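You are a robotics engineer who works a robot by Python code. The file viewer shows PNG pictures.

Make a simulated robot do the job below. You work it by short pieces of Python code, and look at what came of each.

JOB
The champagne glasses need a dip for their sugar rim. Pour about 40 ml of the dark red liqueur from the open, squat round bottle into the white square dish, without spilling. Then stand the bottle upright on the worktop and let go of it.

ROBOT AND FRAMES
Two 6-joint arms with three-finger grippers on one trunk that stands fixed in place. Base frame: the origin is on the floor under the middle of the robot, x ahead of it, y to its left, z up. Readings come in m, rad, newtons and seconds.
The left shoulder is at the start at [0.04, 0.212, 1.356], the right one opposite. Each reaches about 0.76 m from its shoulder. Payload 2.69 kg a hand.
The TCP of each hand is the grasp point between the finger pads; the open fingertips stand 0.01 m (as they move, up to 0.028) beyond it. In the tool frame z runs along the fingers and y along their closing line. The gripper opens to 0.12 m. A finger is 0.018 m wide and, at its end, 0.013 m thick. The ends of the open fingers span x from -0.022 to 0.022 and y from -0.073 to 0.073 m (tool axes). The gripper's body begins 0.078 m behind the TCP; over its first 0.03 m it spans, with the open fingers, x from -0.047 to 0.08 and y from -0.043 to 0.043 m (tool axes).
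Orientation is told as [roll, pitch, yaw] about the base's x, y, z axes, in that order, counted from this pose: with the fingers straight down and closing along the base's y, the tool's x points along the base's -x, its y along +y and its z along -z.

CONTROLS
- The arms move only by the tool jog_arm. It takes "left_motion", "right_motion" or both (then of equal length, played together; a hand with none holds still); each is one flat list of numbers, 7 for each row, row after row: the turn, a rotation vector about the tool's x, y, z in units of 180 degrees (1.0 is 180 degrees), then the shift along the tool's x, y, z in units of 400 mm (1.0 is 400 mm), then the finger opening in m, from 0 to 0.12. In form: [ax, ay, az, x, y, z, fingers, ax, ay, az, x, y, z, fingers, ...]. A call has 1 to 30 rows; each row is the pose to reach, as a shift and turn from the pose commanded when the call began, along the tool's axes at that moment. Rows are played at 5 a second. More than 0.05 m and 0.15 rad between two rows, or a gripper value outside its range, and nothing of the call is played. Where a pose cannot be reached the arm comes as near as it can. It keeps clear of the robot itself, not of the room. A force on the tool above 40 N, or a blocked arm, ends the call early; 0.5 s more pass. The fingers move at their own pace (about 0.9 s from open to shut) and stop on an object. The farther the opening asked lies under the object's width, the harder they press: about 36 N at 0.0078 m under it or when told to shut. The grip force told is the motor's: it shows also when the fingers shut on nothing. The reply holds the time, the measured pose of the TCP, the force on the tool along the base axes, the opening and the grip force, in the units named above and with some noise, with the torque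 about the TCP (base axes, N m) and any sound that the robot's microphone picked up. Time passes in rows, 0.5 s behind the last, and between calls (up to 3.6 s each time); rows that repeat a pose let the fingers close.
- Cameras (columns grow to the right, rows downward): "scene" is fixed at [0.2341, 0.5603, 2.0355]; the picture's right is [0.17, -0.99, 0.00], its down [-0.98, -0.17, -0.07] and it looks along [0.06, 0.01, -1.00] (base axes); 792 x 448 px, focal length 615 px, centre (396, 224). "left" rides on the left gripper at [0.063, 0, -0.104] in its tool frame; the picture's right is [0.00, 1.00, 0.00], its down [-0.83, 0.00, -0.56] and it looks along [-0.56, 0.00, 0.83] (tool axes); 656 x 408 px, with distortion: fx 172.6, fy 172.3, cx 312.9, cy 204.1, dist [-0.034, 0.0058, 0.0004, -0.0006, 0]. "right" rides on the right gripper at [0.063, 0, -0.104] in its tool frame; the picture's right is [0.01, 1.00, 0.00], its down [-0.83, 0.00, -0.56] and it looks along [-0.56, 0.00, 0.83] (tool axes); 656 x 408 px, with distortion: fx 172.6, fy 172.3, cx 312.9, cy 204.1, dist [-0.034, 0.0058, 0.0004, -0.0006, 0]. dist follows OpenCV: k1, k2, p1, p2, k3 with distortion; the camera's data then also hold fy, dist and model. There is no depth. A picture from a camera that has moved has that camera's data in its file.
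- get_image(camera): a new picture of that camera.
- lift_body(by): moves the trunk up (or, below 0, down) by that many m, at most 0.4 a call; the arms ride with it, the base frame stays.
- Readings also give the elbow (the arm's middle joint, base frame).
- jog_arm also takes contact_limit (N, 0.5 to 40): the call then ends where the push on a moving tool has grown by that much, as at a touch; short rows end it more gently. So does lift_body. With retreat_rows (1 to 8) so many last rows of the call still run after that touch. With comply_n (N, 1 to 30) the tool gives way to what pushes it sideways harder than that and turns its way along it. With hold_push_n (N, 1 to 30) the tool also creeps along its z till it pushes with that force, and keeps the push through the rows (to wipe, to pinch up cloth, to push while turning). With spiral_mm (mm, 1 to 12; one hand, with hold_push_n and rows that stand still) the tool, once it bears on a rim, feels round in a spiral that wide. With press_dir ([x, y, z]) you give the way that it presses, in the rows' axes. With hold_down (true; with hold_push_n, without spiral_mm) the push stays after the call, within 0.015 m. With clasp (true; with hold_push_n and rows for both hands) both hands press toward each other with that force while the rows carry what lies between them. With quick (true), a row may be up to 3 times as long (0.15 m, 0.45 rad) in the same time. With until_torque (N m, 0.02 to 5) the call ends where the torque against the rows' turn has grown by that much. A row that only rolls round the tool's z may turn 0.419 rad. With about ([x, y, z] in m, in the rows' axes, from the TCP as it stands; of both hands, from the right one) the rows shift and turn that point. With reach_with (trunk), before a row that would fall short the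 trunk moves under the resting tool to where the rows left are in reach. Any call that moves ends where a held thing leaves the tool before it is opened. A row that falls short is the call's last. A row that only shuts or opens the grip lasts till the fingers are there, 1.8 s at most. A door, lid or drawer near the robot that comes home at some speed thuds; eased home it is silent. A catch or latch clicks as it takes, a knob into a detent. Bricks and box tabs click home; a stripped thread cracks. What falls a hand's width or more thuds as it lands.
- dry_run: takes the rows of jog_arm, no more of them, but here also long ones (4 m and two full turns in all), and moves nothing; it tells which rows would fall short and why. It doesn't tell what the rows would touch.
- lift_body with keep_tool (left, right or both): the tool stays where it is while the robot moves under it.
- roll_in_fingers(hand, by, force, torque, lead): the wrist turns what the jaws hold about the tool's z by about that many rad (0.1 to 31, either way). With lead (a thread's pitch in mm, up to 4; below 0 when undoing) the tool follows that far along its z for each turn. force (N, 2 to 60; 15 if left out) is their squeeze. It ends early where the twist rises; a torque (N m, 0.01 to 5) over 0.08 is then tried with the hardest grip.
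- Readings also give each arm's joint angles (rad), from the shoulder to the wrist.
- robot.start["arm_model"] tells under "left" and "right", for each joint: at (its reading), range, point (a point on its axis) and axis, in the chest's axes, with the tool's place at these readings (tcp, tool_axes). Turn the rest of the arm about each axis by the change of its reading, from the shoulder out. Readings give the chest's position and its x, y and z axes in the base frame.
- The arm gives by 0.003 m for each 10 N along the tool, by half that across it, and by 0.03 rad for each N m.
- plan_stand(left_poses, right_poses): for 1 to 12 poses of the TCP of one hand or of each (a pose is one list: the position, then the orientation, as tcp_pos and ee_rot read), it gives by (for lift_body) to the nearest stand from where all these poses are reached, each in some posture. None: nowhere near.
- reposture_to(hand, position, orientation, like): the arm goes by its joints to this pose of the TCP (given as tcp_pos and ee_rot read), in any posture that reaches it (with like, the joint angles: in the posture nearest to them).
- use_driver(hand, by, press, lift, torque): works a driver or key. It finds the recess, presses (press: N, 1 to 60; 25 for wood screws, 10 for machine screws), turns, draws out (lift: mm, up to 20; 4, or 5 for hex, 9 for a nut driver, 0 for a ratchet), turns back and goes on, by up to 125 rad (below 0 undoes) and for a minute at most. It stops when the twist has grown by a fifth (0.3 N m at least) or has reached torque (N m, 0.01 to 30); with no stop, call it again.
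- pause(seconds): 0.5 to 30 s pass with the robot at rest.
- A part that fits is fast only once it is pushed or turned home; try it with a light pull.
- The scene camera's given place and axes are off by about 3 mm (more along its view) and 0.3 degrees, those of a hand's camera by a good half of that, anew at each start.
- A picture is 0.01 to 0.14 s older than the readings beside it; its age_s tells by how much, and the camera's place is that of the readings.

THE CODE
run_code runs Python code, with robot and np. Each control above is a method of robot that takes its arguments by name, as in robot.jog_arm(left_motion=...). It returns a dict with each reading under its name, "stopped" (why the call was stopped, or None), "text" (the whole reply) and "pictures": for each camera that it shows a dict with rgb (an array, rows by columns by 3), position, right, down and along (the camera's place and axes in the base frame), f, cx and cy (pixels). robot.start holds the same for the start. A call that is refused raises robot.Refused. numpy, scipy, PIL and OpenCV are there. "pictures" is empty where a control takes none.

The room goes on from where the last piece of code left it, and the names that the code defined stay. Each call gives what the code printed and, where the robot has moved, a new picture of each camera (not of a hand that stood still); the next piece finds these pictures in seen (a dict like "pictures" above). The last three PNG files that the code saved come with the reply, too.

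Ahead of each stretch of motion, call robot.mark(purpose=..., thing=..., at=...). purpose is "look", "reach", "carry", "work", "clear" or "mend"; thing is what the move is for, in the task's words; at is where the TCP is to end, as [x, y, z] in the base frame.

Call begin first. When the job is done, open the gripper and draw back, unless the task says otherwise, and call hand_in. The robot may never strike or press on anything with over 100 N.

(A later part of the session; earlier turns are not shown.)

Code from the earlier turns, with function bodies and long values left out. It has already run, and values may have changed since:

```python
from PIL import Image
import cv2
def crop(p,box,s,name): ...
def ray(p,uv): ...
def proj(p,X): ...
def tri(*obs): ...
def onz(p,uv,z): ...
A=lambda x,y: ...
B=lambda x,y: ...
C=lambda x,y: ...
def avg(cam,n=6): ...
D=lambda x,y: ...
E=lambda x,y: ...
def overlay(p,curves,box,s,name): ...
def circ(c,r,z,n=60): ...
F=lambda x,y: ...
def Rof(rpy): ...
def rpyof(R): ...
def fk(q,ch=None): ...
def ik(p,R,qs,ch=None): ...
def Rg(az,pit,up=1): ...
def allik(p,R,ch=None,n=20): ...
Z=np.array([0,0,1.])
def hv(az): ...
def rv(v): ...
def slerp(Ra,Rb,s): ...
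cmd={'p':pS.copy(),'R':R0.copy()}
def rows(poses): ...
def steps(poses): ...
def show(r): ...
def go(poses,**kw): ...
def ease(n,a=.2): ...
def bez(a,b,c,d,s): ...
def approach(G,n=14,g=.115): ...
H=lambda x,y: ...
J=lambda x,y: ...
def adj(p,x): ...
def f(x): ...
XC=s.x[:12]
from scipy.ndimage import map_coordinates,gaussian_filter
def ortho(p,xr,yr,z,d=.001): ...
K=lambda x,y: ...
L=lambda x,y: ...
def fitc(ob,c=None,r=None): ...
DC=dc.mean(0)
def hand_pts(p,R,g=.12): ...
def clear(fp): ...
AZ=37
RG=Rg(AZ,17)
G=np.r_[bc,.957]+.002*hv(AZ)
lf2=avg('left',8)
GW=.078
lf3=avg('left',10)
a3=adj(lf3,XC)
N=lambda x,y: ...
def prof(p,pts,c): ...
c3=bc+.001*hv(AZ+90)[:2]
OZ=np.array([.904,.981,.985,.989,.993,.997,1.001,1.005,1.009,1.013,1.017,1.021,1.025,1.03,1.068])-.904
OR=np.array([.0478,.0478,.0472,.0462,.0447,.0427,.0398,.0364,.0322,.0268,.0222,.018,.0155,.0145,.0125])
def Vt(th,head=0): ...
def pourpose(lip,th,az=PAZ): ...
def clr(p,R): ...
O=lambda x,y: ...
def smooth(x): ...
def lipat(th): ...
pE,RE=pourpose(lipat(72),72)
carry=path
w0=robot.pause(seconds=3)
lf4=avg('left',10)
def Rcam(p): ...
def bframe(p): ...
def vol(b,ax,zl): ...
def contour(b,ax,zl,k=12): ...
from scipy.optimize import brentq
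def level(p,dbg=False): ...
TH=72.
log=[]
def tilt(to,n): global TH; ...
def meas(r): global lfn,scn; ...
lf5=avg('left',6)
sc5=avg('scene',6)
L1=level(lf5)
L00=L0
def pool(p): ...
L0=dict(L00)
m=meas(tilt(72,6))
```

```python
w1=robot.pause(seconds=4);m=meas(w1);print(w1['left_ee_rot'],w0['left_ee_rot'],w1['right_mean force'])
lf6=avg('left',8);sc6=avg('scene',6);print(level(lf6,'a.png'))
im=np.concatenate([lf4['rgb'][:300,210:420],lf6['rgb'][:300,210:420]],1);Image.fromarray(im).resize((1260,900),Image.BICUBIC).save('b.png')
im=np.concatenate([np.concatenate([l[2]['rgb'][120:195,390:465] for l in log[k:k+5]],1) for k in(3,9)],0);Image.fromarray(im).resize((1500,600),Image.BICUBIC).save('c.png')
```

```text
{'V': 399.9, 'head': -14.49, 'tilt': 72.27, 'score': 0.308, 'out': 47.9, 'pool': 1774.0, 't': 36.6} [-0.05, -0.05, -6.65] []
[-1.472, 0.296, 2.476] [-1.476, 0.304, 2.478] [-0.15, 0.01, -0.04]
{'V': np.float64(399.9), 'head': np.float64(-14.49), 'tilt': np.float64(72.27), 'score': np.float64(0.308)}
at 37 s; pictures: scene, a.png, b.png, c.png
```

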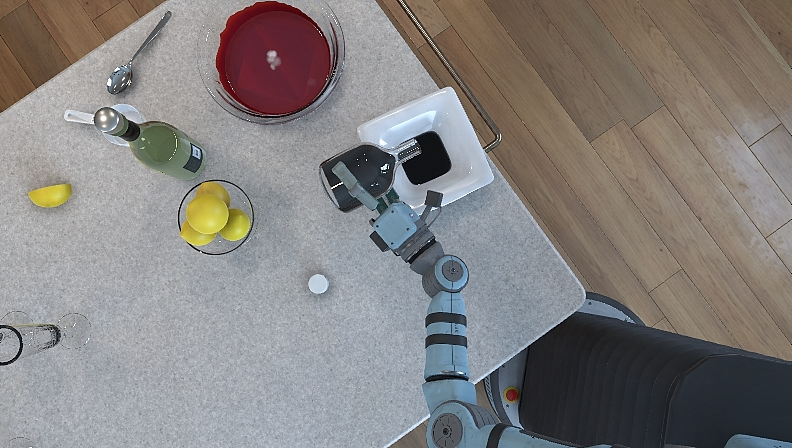

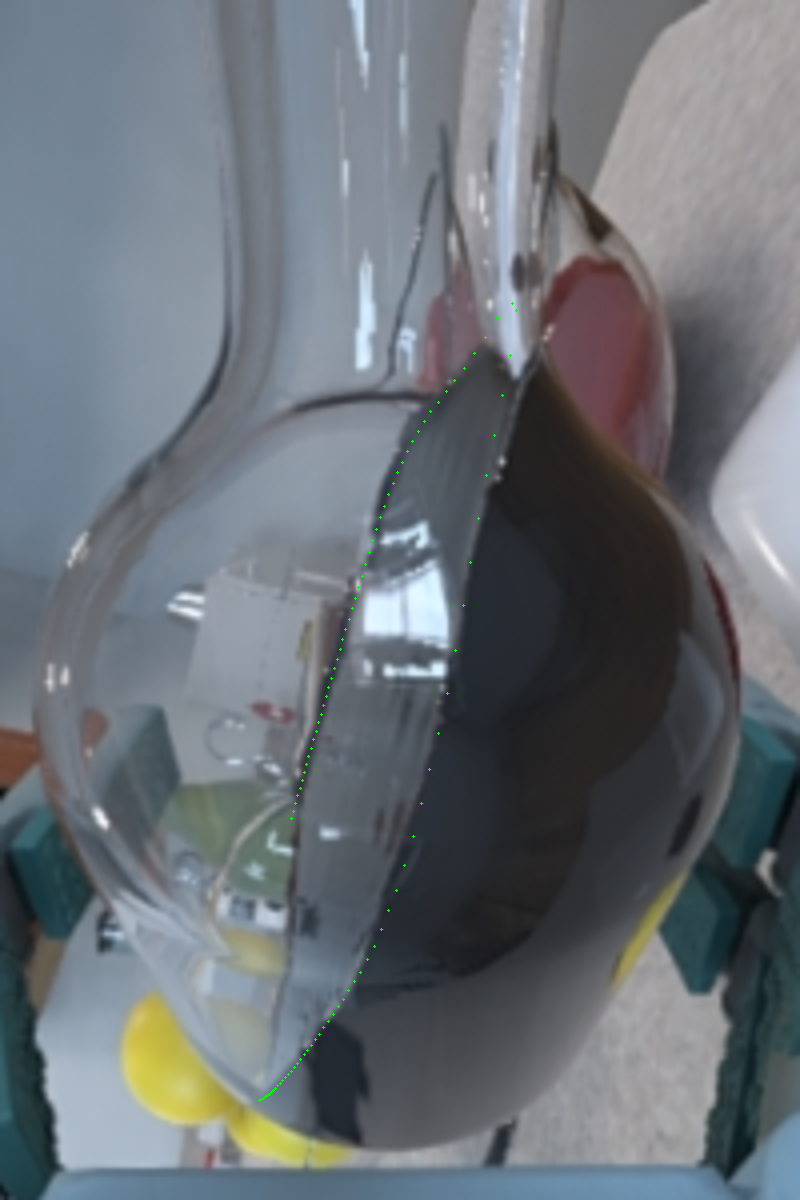

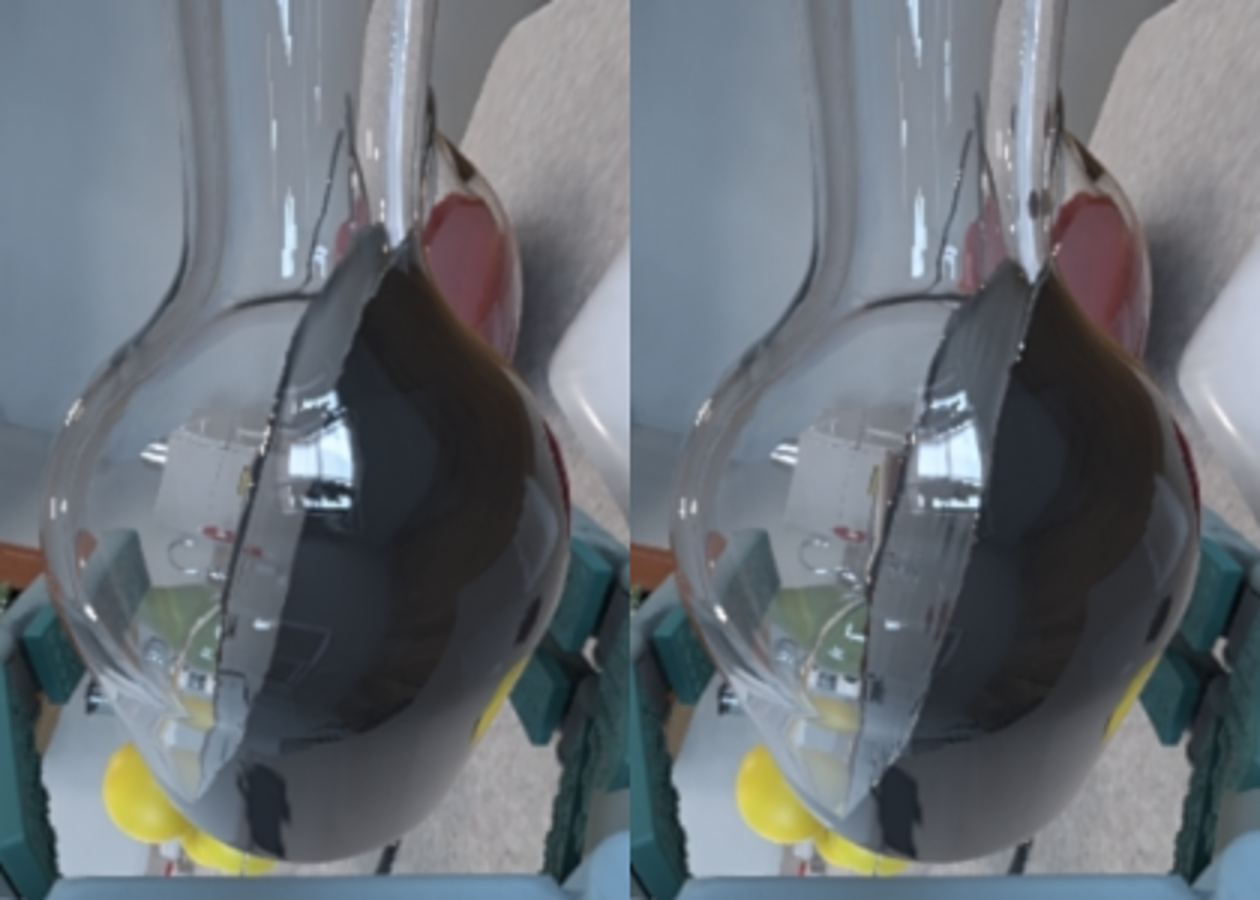

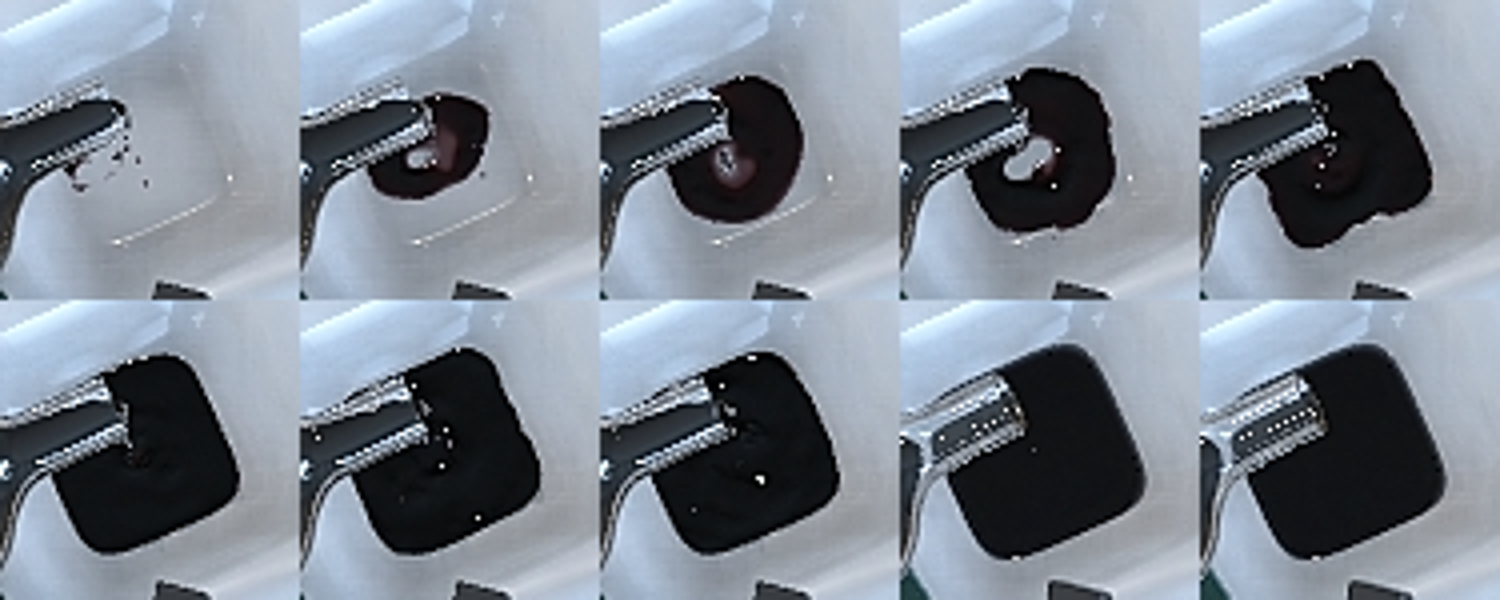

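```python
def poolz(pl,ps,name=None):
    a,s=adj(pl,XC),adj(ps,XC)
    def cont(p,box,thr,k=6):
        g=cv2.resize(p['rgb'][box[1]:box[3],box[0]:box[2],1],None,fx=k,fy=k,interpolation=cv2.INTER_CUBIC)
        cs,_=cv2.findContours((g<thr).astype(np.uint8),cv2.RETR_EXTERNAL,cv2.CHAIN_APPROX_NONE);c=max(cs,key=cv2.contourArea)[:,0];return (c+.5)/k-.5+np.array(box[:2])
    cl=cont(pl,(490,0,656,230),100);cl=cl[(cl[:,0]<653)&(cl[:,1]>2)][::20]
    g=ps['rgb'][...,1].astype(float)
    for z in np.arange(.902,.9241,.002):
        X=np.array([onz(a,q,z) for q in cl]);u=(X-DC)@hv(34);v=(X-DC)@hv(124)
        print(round(z,3),'hand: umax',u.max().round(4),'vmax',v.max().round(4))
    u,v=np.meshgrid(np.arange(-.06,.06,.0002),np.arange(-.06,.06,.0002))
    outs=[]
    for z in(.906,.910,.914,.918):
        X=np.r_[DC[:2],z]+u.reshape(-1,1)*hv(34)+v.reshape(-1,1)*hv(124);uv=proj(s,X)
        im=np.repeat(map_coordinates(g,[uv[:,1],uv[:,0]],order=1).reshape(u.shape)[...,None],3,2).astype(np.uint8)
        for q in cl:
            Y=onz(a,q,z)-DC;cv2.circle(im,(int((Y@hv(34)+.06)/.0002),int((Y@hv(124)+.06)/.0002)),1,(0,255,0),-1)
        outs.append(im)
    Image.fromarray(np.concatenate([np.concatenate(outs[:2],1),np.concatenate(outs[2:],1)],0)).save(name)
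poolz(lf6,sc6,'a.png');poolz(log[7][1],log[7][2],'b.png')
# liquid outline in the bottle seen from above
b,ax=bframe(adj(log[10][1],XC));s=adj(log[10][2],XC);zl=brentq(lambda z:vol(b,ax,z)-412,.9,1.2)
e2=np.cross(Z,ax);e2/=np.linalg.norm(e2);eh=np.cross(e2,Z)
u,v=np.meshgrid(np.arange(-.02,.18,.0002),np.arange(-.06,.06,.0002));X=np.r_[b[:2],zl]+u.reshape(-1,1)*eh+v.reshape(-1,1)*e2;uv=proj(s,X)
im=np.repeat(map_coordinates(s['rgb'][...,1].astype(float),[uv[:,1],uv[:,0]],order=1).reshape(u.shape)[...,None],3,2).astype(np.uint8)
for Y in np.concatenate(contour(b,ax,zl)[:2]):cv2.circle(im,(int(((Y-b)@eh+.02)/.0002),int(((Y-b)@e2+.06)/.0002)),1,(0,255,0),-1)
Image.fromarray(im).save('c.png')
```

```text
0.902 hand: umax 0.058 vmax 0.0436
0.904 hand: umax 0.0563 vmax 0.0435
0.906 hand: umax 0.0546 vmax 0.0434
0.908 hand: umax 0.0529 vmax 0.0434
0.91 hand: umax 0.0512 vmax 0.0433
0.912 hand: umax 0.0495 vmax 0.0432
0.914 hand: umax 0.0478 vmax 0.0432
0.916 hand: umax 0.0461 vmax 0.0431
0.918 hand: umax 0.0444 vmax 0.043
0.92 hand: umax 0.0428 vmax 0.043
0.922 hand: umax 0.0411 vmax 0.0429
0.924 hand: umax 0.0394 vmax 0.0429
0.902 hand: umax 0.0494 vmax 0.037
0.904 hand: umax 0.0478 vmax 0.037
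0.906 hand: umax 0.0461 vmax 0.0369
0.908 hand: umax 0.0444 vmax 0.0369
0.91 hand: umax 0.0428 vmax 0.0369
0.912 hand: umax 0.0411 vmax 0.0369
0.914 hand: umax 0.0394 vmax 0.0369
0.916 hand: umax 0.0378 vmax 0.0369
0.918 hand: umax 0.0361 vmax 0.0369
0.92 hand: umax 0.0345 vmax 0.0369
0.922 hand: umax 0.0328 vmax 0.0368
0.924 hand: umax 0.0311 vmax 0.0368
at 37 s; pictures: a.png, b.png, c.png
```

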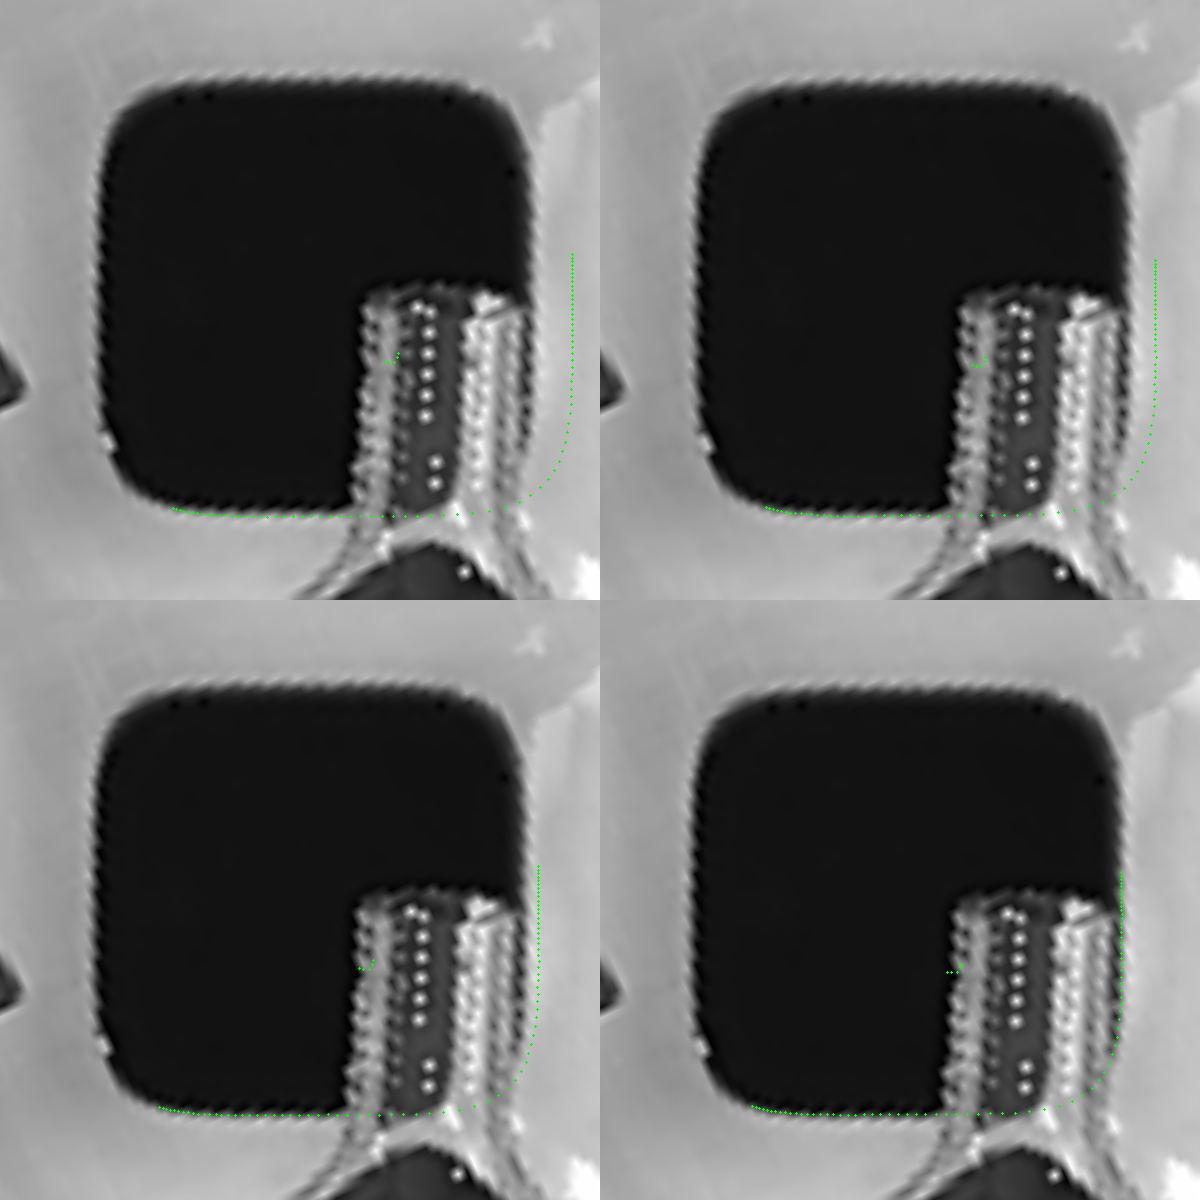

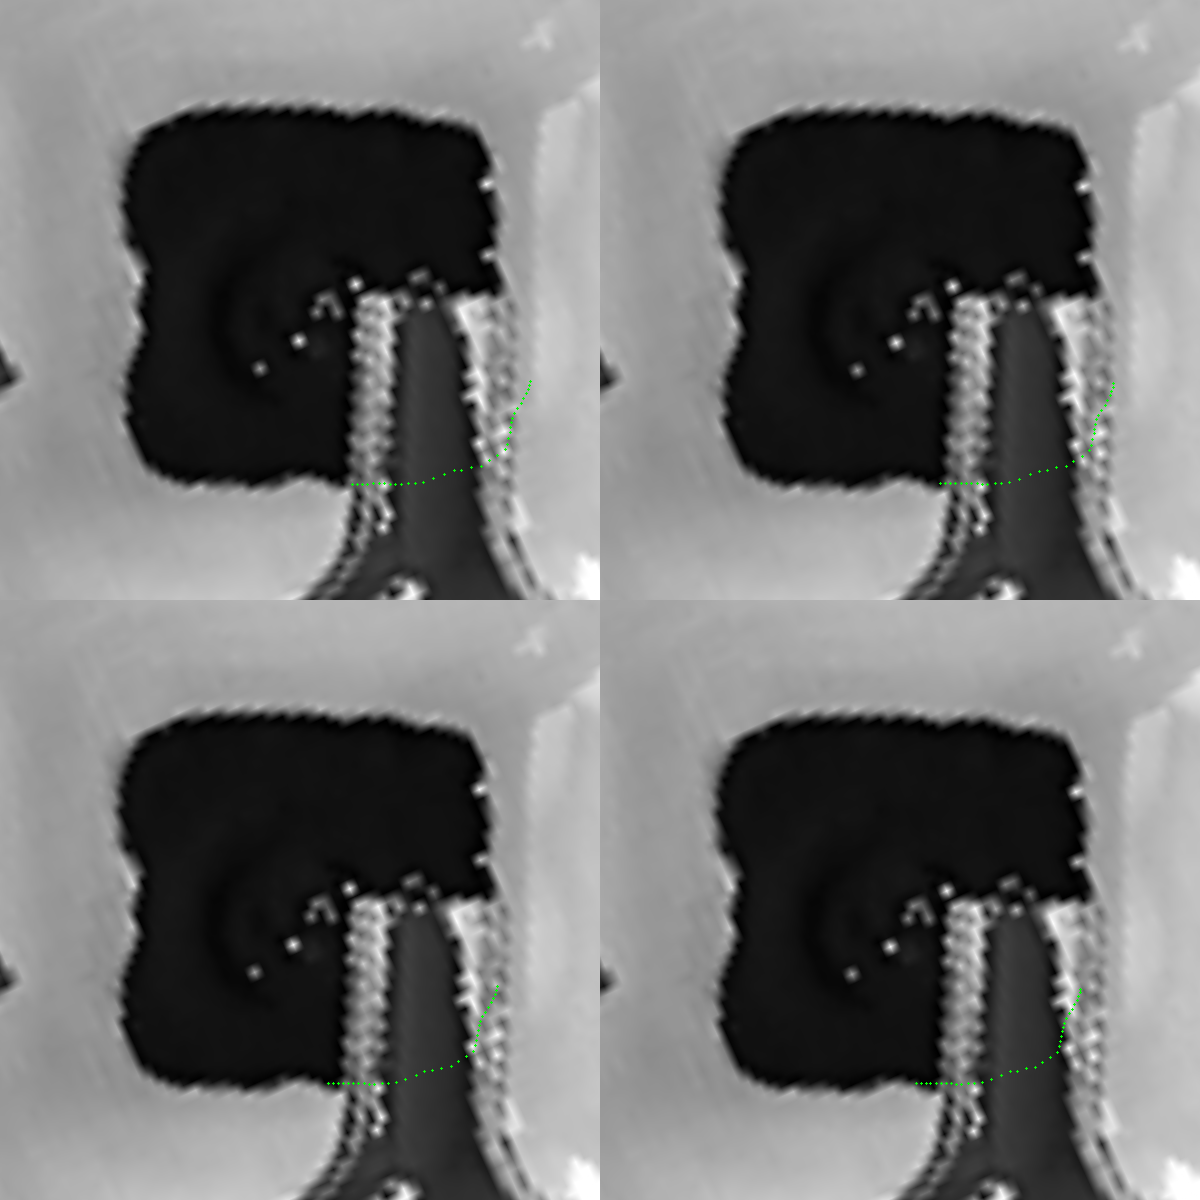

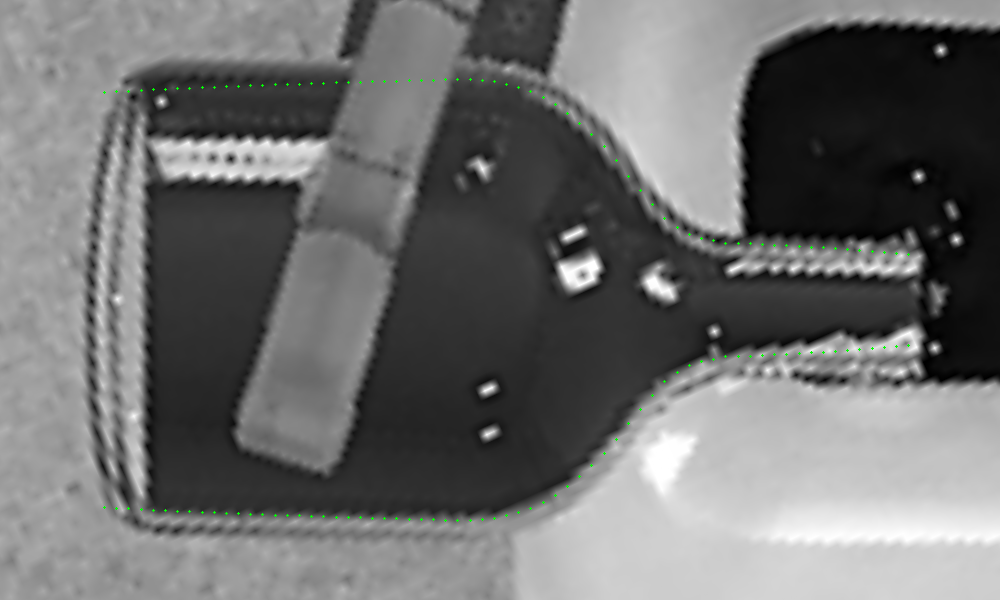

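```python
back=carry[::-1][1:]+[(G-.0003*Z,RG,GW)]
print(steps(back))
robot.mark(purpose='carry',thing='open, squat round bottle',at=G.tolist())
r=go(back)
lf7=avg('left',6);sc7=avg('scene',4)
im=np.concatenate([lf3['rgb'][:300,190:440],lf7['rgb'][:300,190:440]],1);Image.fromarray(im).resize((1500,900),Image.BICUBIC).save('a.png');crop(sc7,(280,70,520,310),4,'b.png')
```

```text
(np.float64(0.010017916832921307), 0.08515114388612433)
clock: 42.7
left_tcp_pos: [0.2881, 0.6755, 0.9565]
left_ee_rot: [-0.002, 1.277, -2.496]
left_force: [-0.1, 0.5, -7.3]
left_ft_torque: [-0.01, -0.02, 0.0]
left_grip_width: 0.0935
left_finger_force: 36.2
left_joint angles: [-0.506, 0.923, 0.0, 1.126, -1.555, -0.457, -0.298]
left_elbow: [-0.0208, 0.4449, 1.1864]

err [ 0.0002 -0.0005 -0.0002] [ 0.0022 -0.002   0.0017] [0.0008, 0.0031, 1.3574]
at 43 s; pictures: scene, left, a.png, b.png
```

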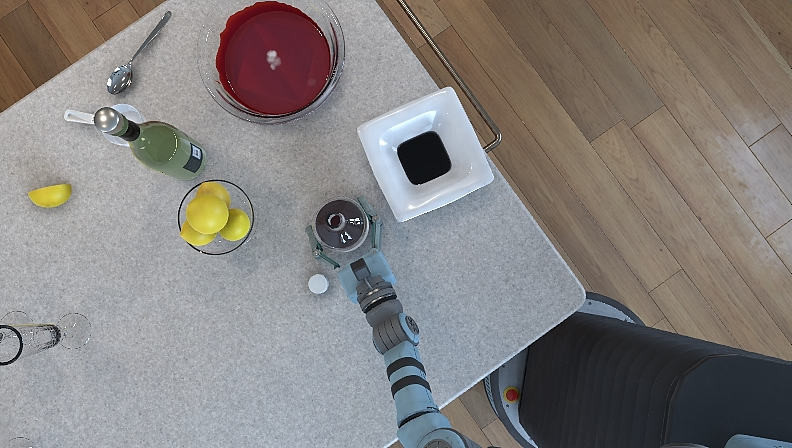

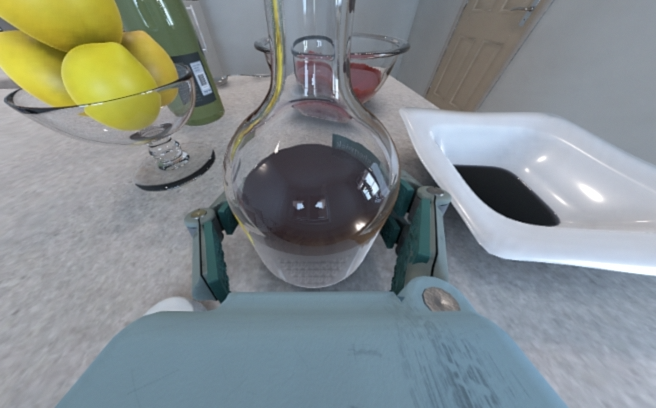

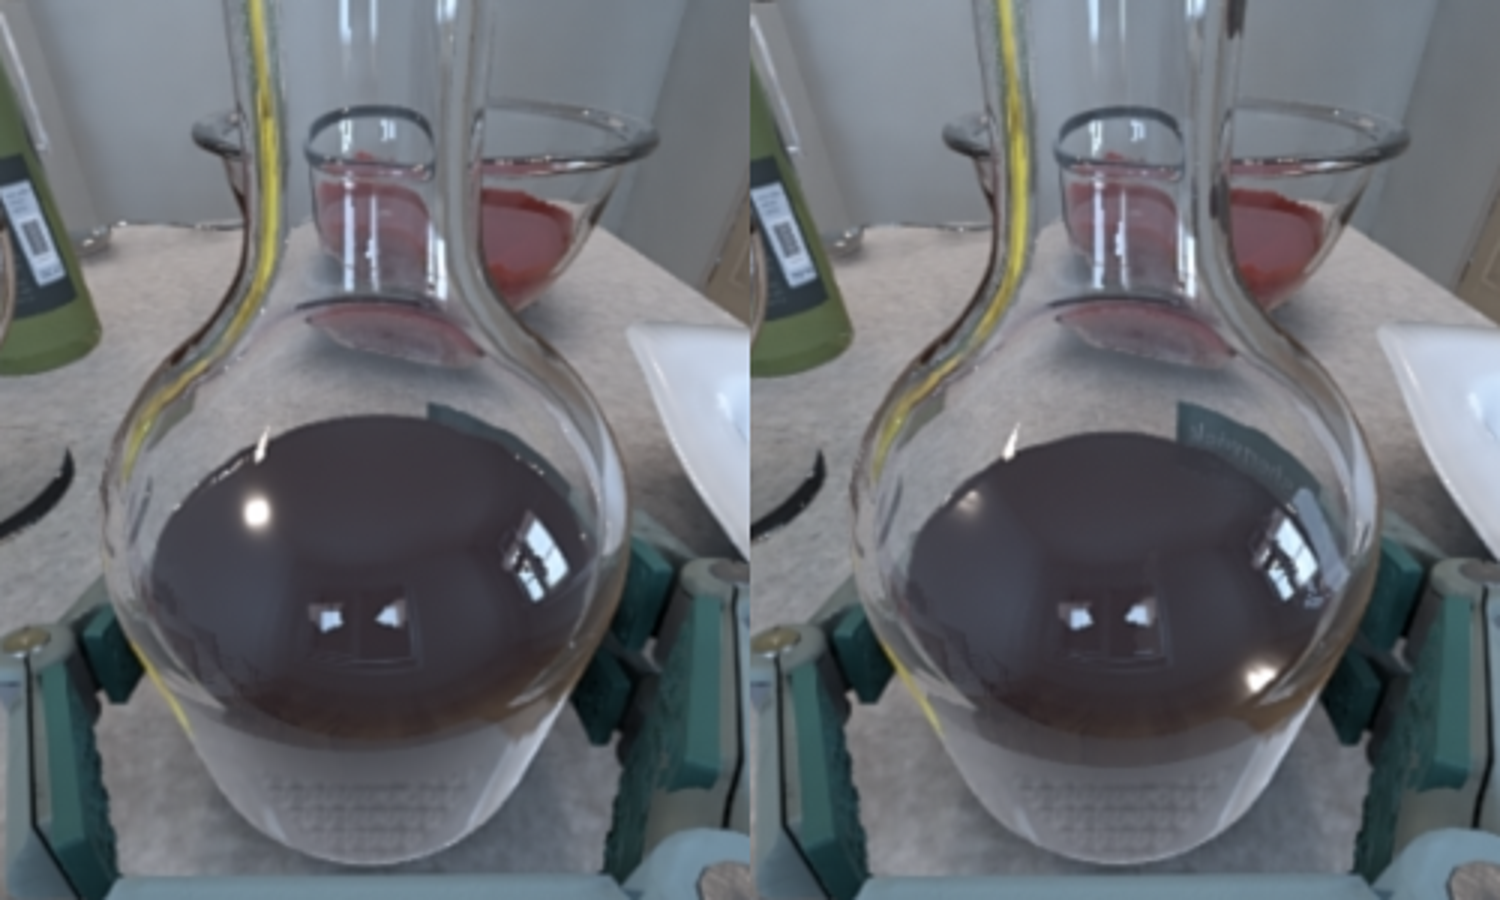

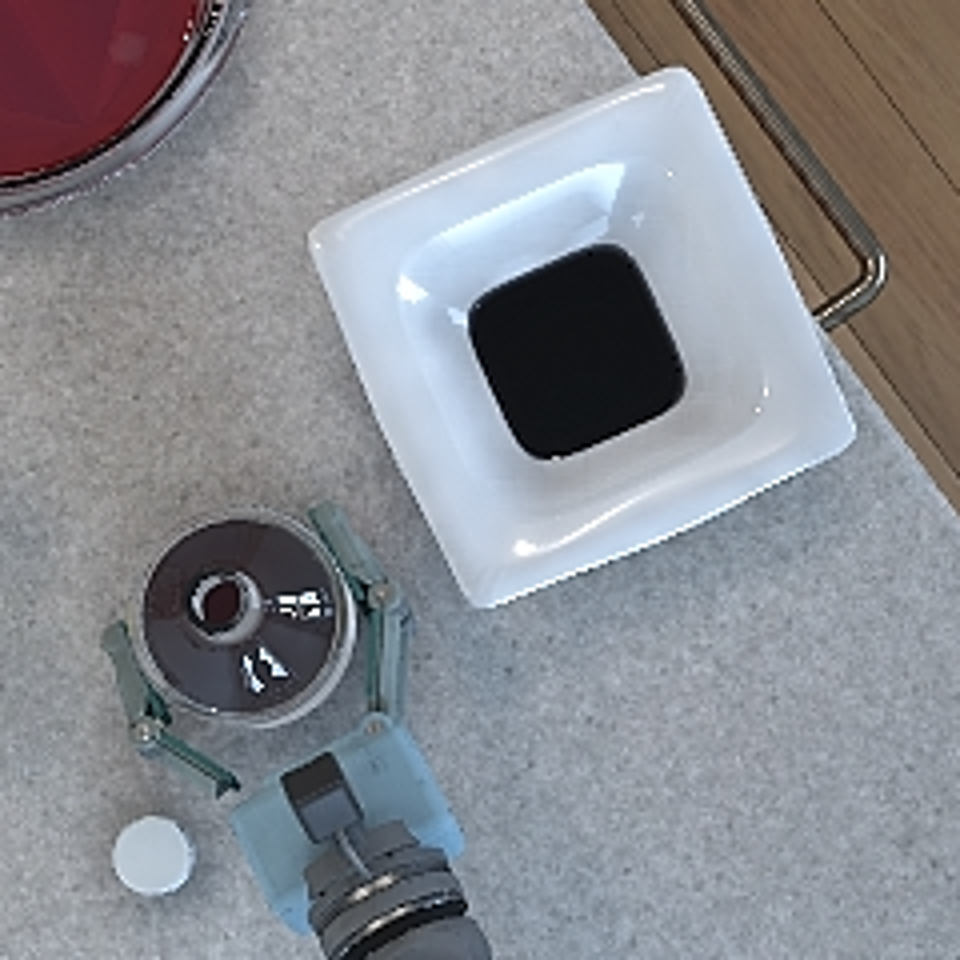

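```python
for v0,v1 in[(415,432),(750,768)]:
    zz=[brentq(lambda z:(onz(a3,(312,v/3-.5),z)[:2]-c3)@hv(AZ)[:2]-(.0448 if v0<600 else -.0448),.9,1.02) for v in(v0,v1)];print(zz,(zz[0]-zz[1])*np.pi*.044**2*1e6)
robot.mark(purpose='carry',thing='open, squat round bottle',at=(G-.003*Z).tolist())
r=go([(G-d*Z,RG,GW) for d in(.0015,.0027,.0037)],contact_limit=5)
print(r['stopped'])
```

```text
[0.9767959673750549, 0.9719180318120553] 29.668205920926297
[0.9726769560676963, 0.9657477034264083] 42.144569477141324
clock: 43.9
left_tcp_pos: [0.2884, 0.6752, 0.9561]
left_ee_rot: [-0.001, 1.275, -2.494]
left_force: [-0.7, -0.1, -5.7]
left_ft_torque: [0.02, -0.05, 0.0]
left_grip_width: 0.0935
left_finger_force: 35.2
left_joint angles: [-0.503, 0.922, 0.0, 1.126, -1.557, -0.456, -0.298]
left_elbow: [-0.0208, 0.4449, 1.1864]

err [0. 0. 0.] [0. 0. 0.] [0.0006, 0.0031, 1.3574]
stopped in row 3 (left hand): the force on the tool changed by as much as was asked; the commanded pose now lies on the row's line, as far along as the tool got
at 44 s; pictures: scene
```

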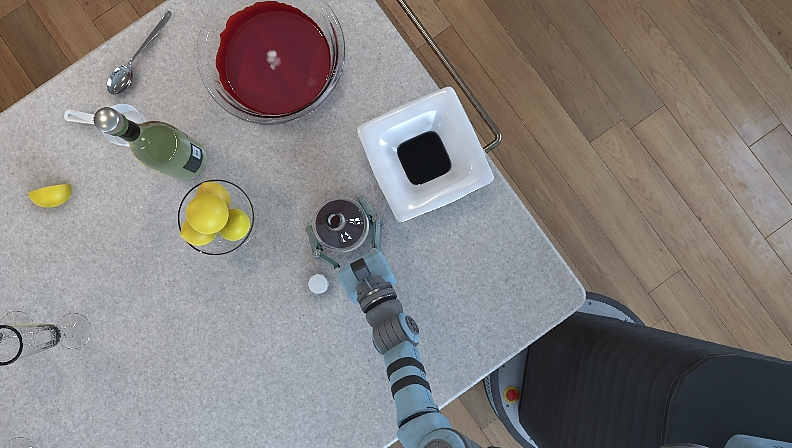

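```python
lf8=avg('left',10)
for p,nm in[(lf2,'before grip'),(lf3,'gripped'),(lf7,'back'),(lf8,'now')]:
    c0=315 if p is lf2 else 312
    col=p['rgb'][:,c0-8:c0+9].astype(float).mean((1,2));d=np.diff(col);out=[]
    for lo,hi,sg in[(132,152,-1),(247,262,1)]:
        i=lo+np.argmax(sg*d[lo:hi]);w=np.maximum(sg*d[i-2:i+3],0);v=(w*np.arange(i-2,i+3)).sum()/w.sum()+.5
        out+=[round(v,2),round(brentq(lambda z:(onz(a3,(312,v),z)[:2]-c3)@hv(AZ)[:2]+sg*.0448,.9,1.02),4)]
    print(nm,out)
im=np.concatenate([lf3['rgb'][110:290,220:405],lf8['rgb'][110:290,220:405]],1);Image.fromarray(im).resize((1480,720),Image.BICUBIC).save('a.png')
```

```text
before grip [np.float64(137.32), 0.9772, np.float64(250.68), 0.9714]
gripped [np.float64(137.92), 0.9767, np.float64(249.73), 0.9724]
back [np.float64(143.45), 0.972, np.float64(255.41), 0.9659]
now [np.float64(141.78), 0.9734, np.float64(256.59), 0.9644]
at 44 s; pictures: a.png
```

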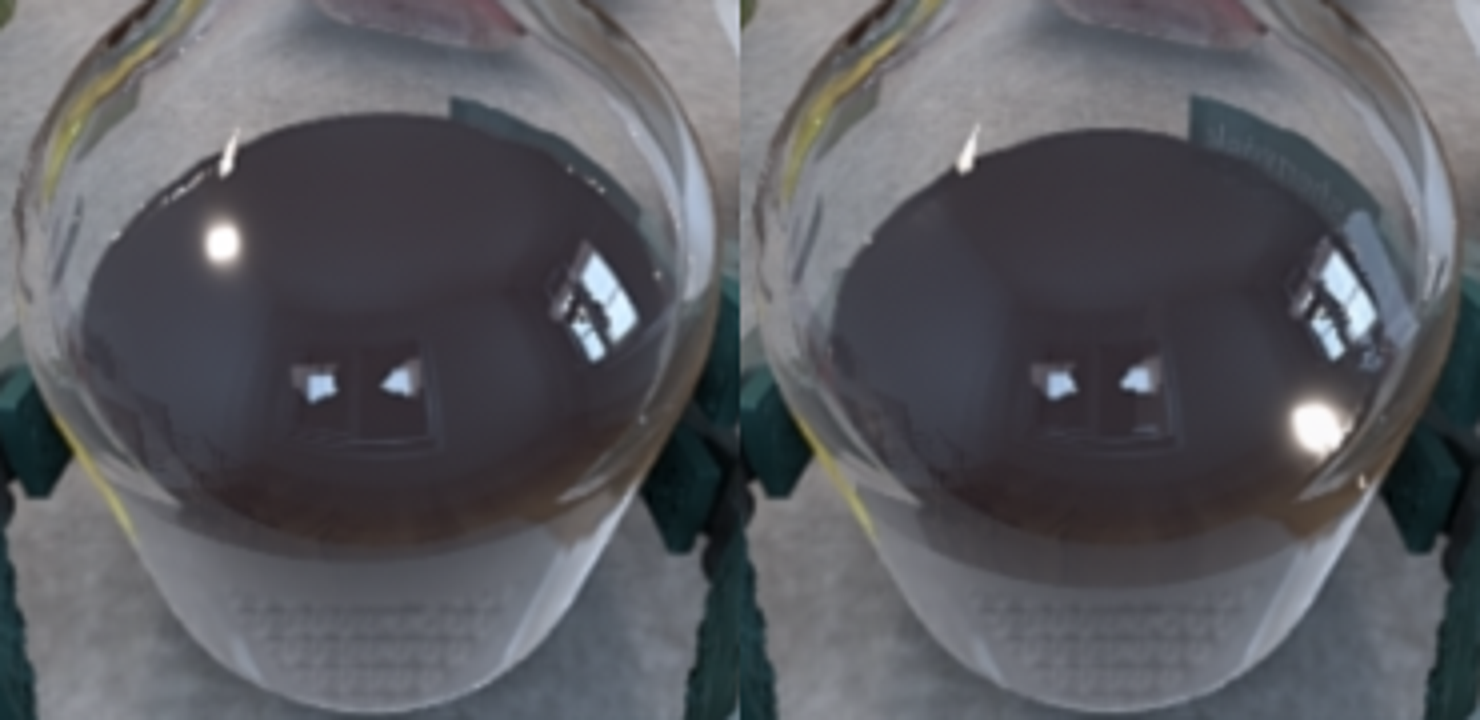

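```python
from scipy.interpolate import PchipInterpolator
from scipy.ndimage import gaussian_filter1d
zf=np.linspace(0,.164,3281);rf=gaussian_filter1d(PchipInterpolator(OZ,OR)(zf),30,mode='nearest')
outer=np.stack([rf,zf+.904],1);T=np.gradient(outer,axis=0);T/=np.linalg.norm(T,axis=1)[:,None];Nn=np.stack([T[:,1],-T[:,0]],1)
def hit(o,d,c):
    best=None
    for sg in(-1,1):
        cc=c*[sg,1];s=(cc[:,0]-o[0])*d[1]-(cc[:,1]-o[1])*d[0]
        for i in np.where(s[:-1]*s[1:]<0)[0]:
            P=cc[i]+(cc[i+1]-cc[i])*s[i]/(s[i]-s[i+1]);t=(P-o)@d
            if t>1e-6 and(best is None or t<best[0]):
                tt=cc[i+1]-cc[i];n=np.array([tt[1],-tt[0]])/np.linalg.norm(tt);best=(t,P,-n*np.sign(n@d))
    return best[1:]
def refr(d,n,e):
    c=-n@d;return e*d+(e*c-np.sqrt(1-e*e*(1-c*c)))*n
h2=hv(AZ)[:2]
for nm,inner in[('normal3',outer-.003*Nn),('radial3',outer-[.003,0]),('normal2',outer-.002*Nn),('radial2',outer-[.002,0])]:
    res=[]
    for v in(137.92,249.73,143.45,255.41,141.78,256.59):
        o,d=ray(a3,(312,v));o=np.array([(o[:2]-c3)@h2,o[2]]);d=np.array([d[:2]@h2,d[2]]);d/=np.linalg.norm(d)
        try:
            o,n=hit(o,d,outer);d=refr(d,n,1/1.5);o,n=hit(o,d,inner)
            if v<200:d=refr(d,n,1.5);o,n=hit(o,d,inner)
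            res.append(o[1])
        except Exception:res.append(np.nan)
    res=np.array(res);print(nm,res,'ml',(res[:2].mean()-res[2:].mean())*np.pi*inner[100,0]**2*1e6)
a8=adj(lf8,XC)
for z in(.914,.916,.918,.92):print(z,[(np.array([hv(34),hv(124)])@(onz(a8,q,z)-DC)).round(4) for q in[(470,165),(490,166),(530,189),(545,203)]])
im=np.concatenate([l[1]['rgb'][0:130,526:656] for l in log[4:8]],1);Image.fromarray(im).resize((1560,390),Image.BICUBIC).save('a.png')
```

```text
normal3 [0.9761 0.9767 0.9712 0.9707 0.9727 0.9694] ml 34.15255391388733
radial3 [0.9773 0.9767 0.9731 0.9707 0.9744 0.9694] ml 32.2339559699567
normal2 [0.9757 0.9775 0.9709 0.9715 0.9723 0.9702] ml 35.65891120033732
radial2 [0.9765 0.9775 0.9721 0.9715 0.9735 0.9702] ml 34.16366305795341
0.914 [array([ 0.0499, -0.0063]), array([ 0.0496, -0.0314]), array([ 0.0107, -0.053 ]), array([-0.0094, -0.0536])]
0.916 [array([ 0.0472, -0.0035]), array([ 0.0469, -0.0282]), array([ 0.0086, -0.0495]), array([-0.0113, -0.0501])]
0.918 [array([ 0.0445, -0.0007]), array([ 0.0441, -0.0251]), array([ 0.0065, -0.046 ]), array([-0.0131, -0.0466])]
0.92 [array([0.0417, 0.0021]), array([ 0.0414, -0.0219]), array([ 0.0043, -0.0425]), array([-0.0149, -0.043 ])]
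at 44 s; pictures: a.png
```

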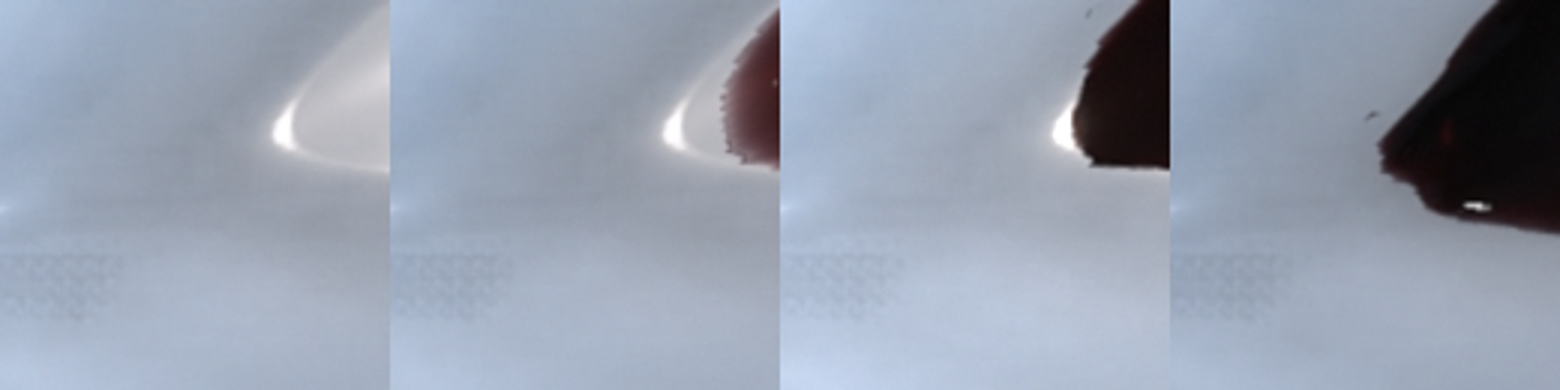

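```python
r=robot.pause(seconds=4);print(r['left_mean force'],r['left_tcp_pos'])
lf9=avg('left',10);sc9=avg('scene',6)
def edges(p,c0=312):
    col=p['rgb'][:,c0-8:c0+9].astype(float).mean((1,2));d=np.diff(col);out=[]
    for lo,hi,sg in[(132,152,-1),(247,262,1)]:
        i=lo+np.argmax(sg*d[lo:hi]);w=np.maximum(sg*d[i-2:i+3],0);out.append(round(float((w*np.arange(i-2,i+3)).sum()/w.sum()+.5),2))
    return out
print(edges(lf9))
im=np.concatenate([lf3['rgb'][110:290,220:405],lf9['rgb'][110:290,220:405]],1);Image.fromarray(im).resize((1480,720),Image.BICUBIC).save('a.png')
u,v=np.meshgrid(np.arange(-.05,.055,.0003),np.arange(-.05,.05,.0003));R_=[]
for k in(5,6):
    a,s=adj(log[k][1],XC),adj(log[k][2],XC);row=[]
    g=cv2.resize(a['rgb'][0:130,526:656,1],None,fx=6,fy=6,interpolation=cv2.INTER_CUBIC)
    cs,_=cv2.findContours((g<100).astype(np.uint8),cv2.RETR_EXTERNAL,cv2.CHAIN_APPROX_NONE);cl=(max(cs,key=cv2.contourArea)[:,0]+.5)/6-.5+[526,0];cl=cl[(cl[:,0]<654)&(cl[:,1]>1)][::15]
    for z in(.906,.909,.912,.915):
        X=np.r_[DC[:2],z]+u.reshape(-1,1)*hv(34)+v.reshape(-1,1)*hv(124);uv=proj(s,X)
        im=np.stack([map_coordinates(s['rgb'][...,c].astype(float),[uv[:,1],uv[:,0]],order=1).reshape(u.shape) for c in range(3)],2).astype(np.uint8).copy()
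        for q in cl:
            Y=onz(a,q,z)-DC;cv2.circle(im,(int((Y@hv(34)+.05)/.0003),int((Y@hv(124)+.05)/.0003)),1,(0,255,0),-1)
        row.append(im)
    R_.append(np.concatenate(row,1))
Image.fromarray(np.concatenate(R_,0)).save('b.png')
im=np.concatenate([p['rgb'][165:275,272:328] for p in(lf4,lf5,log[3][1],log[10][1],lf6)],1);Image.fromarray(im).resize((1540,605),Image.BICUBIC).save('c.png')
```

```text
[-0.02, -0.03, -6.25] [0.2891, 0.6765, 0.9575]
[143.04, 255.59]
at 48 s; pictures: scene, a.png, b.png, c.png
```

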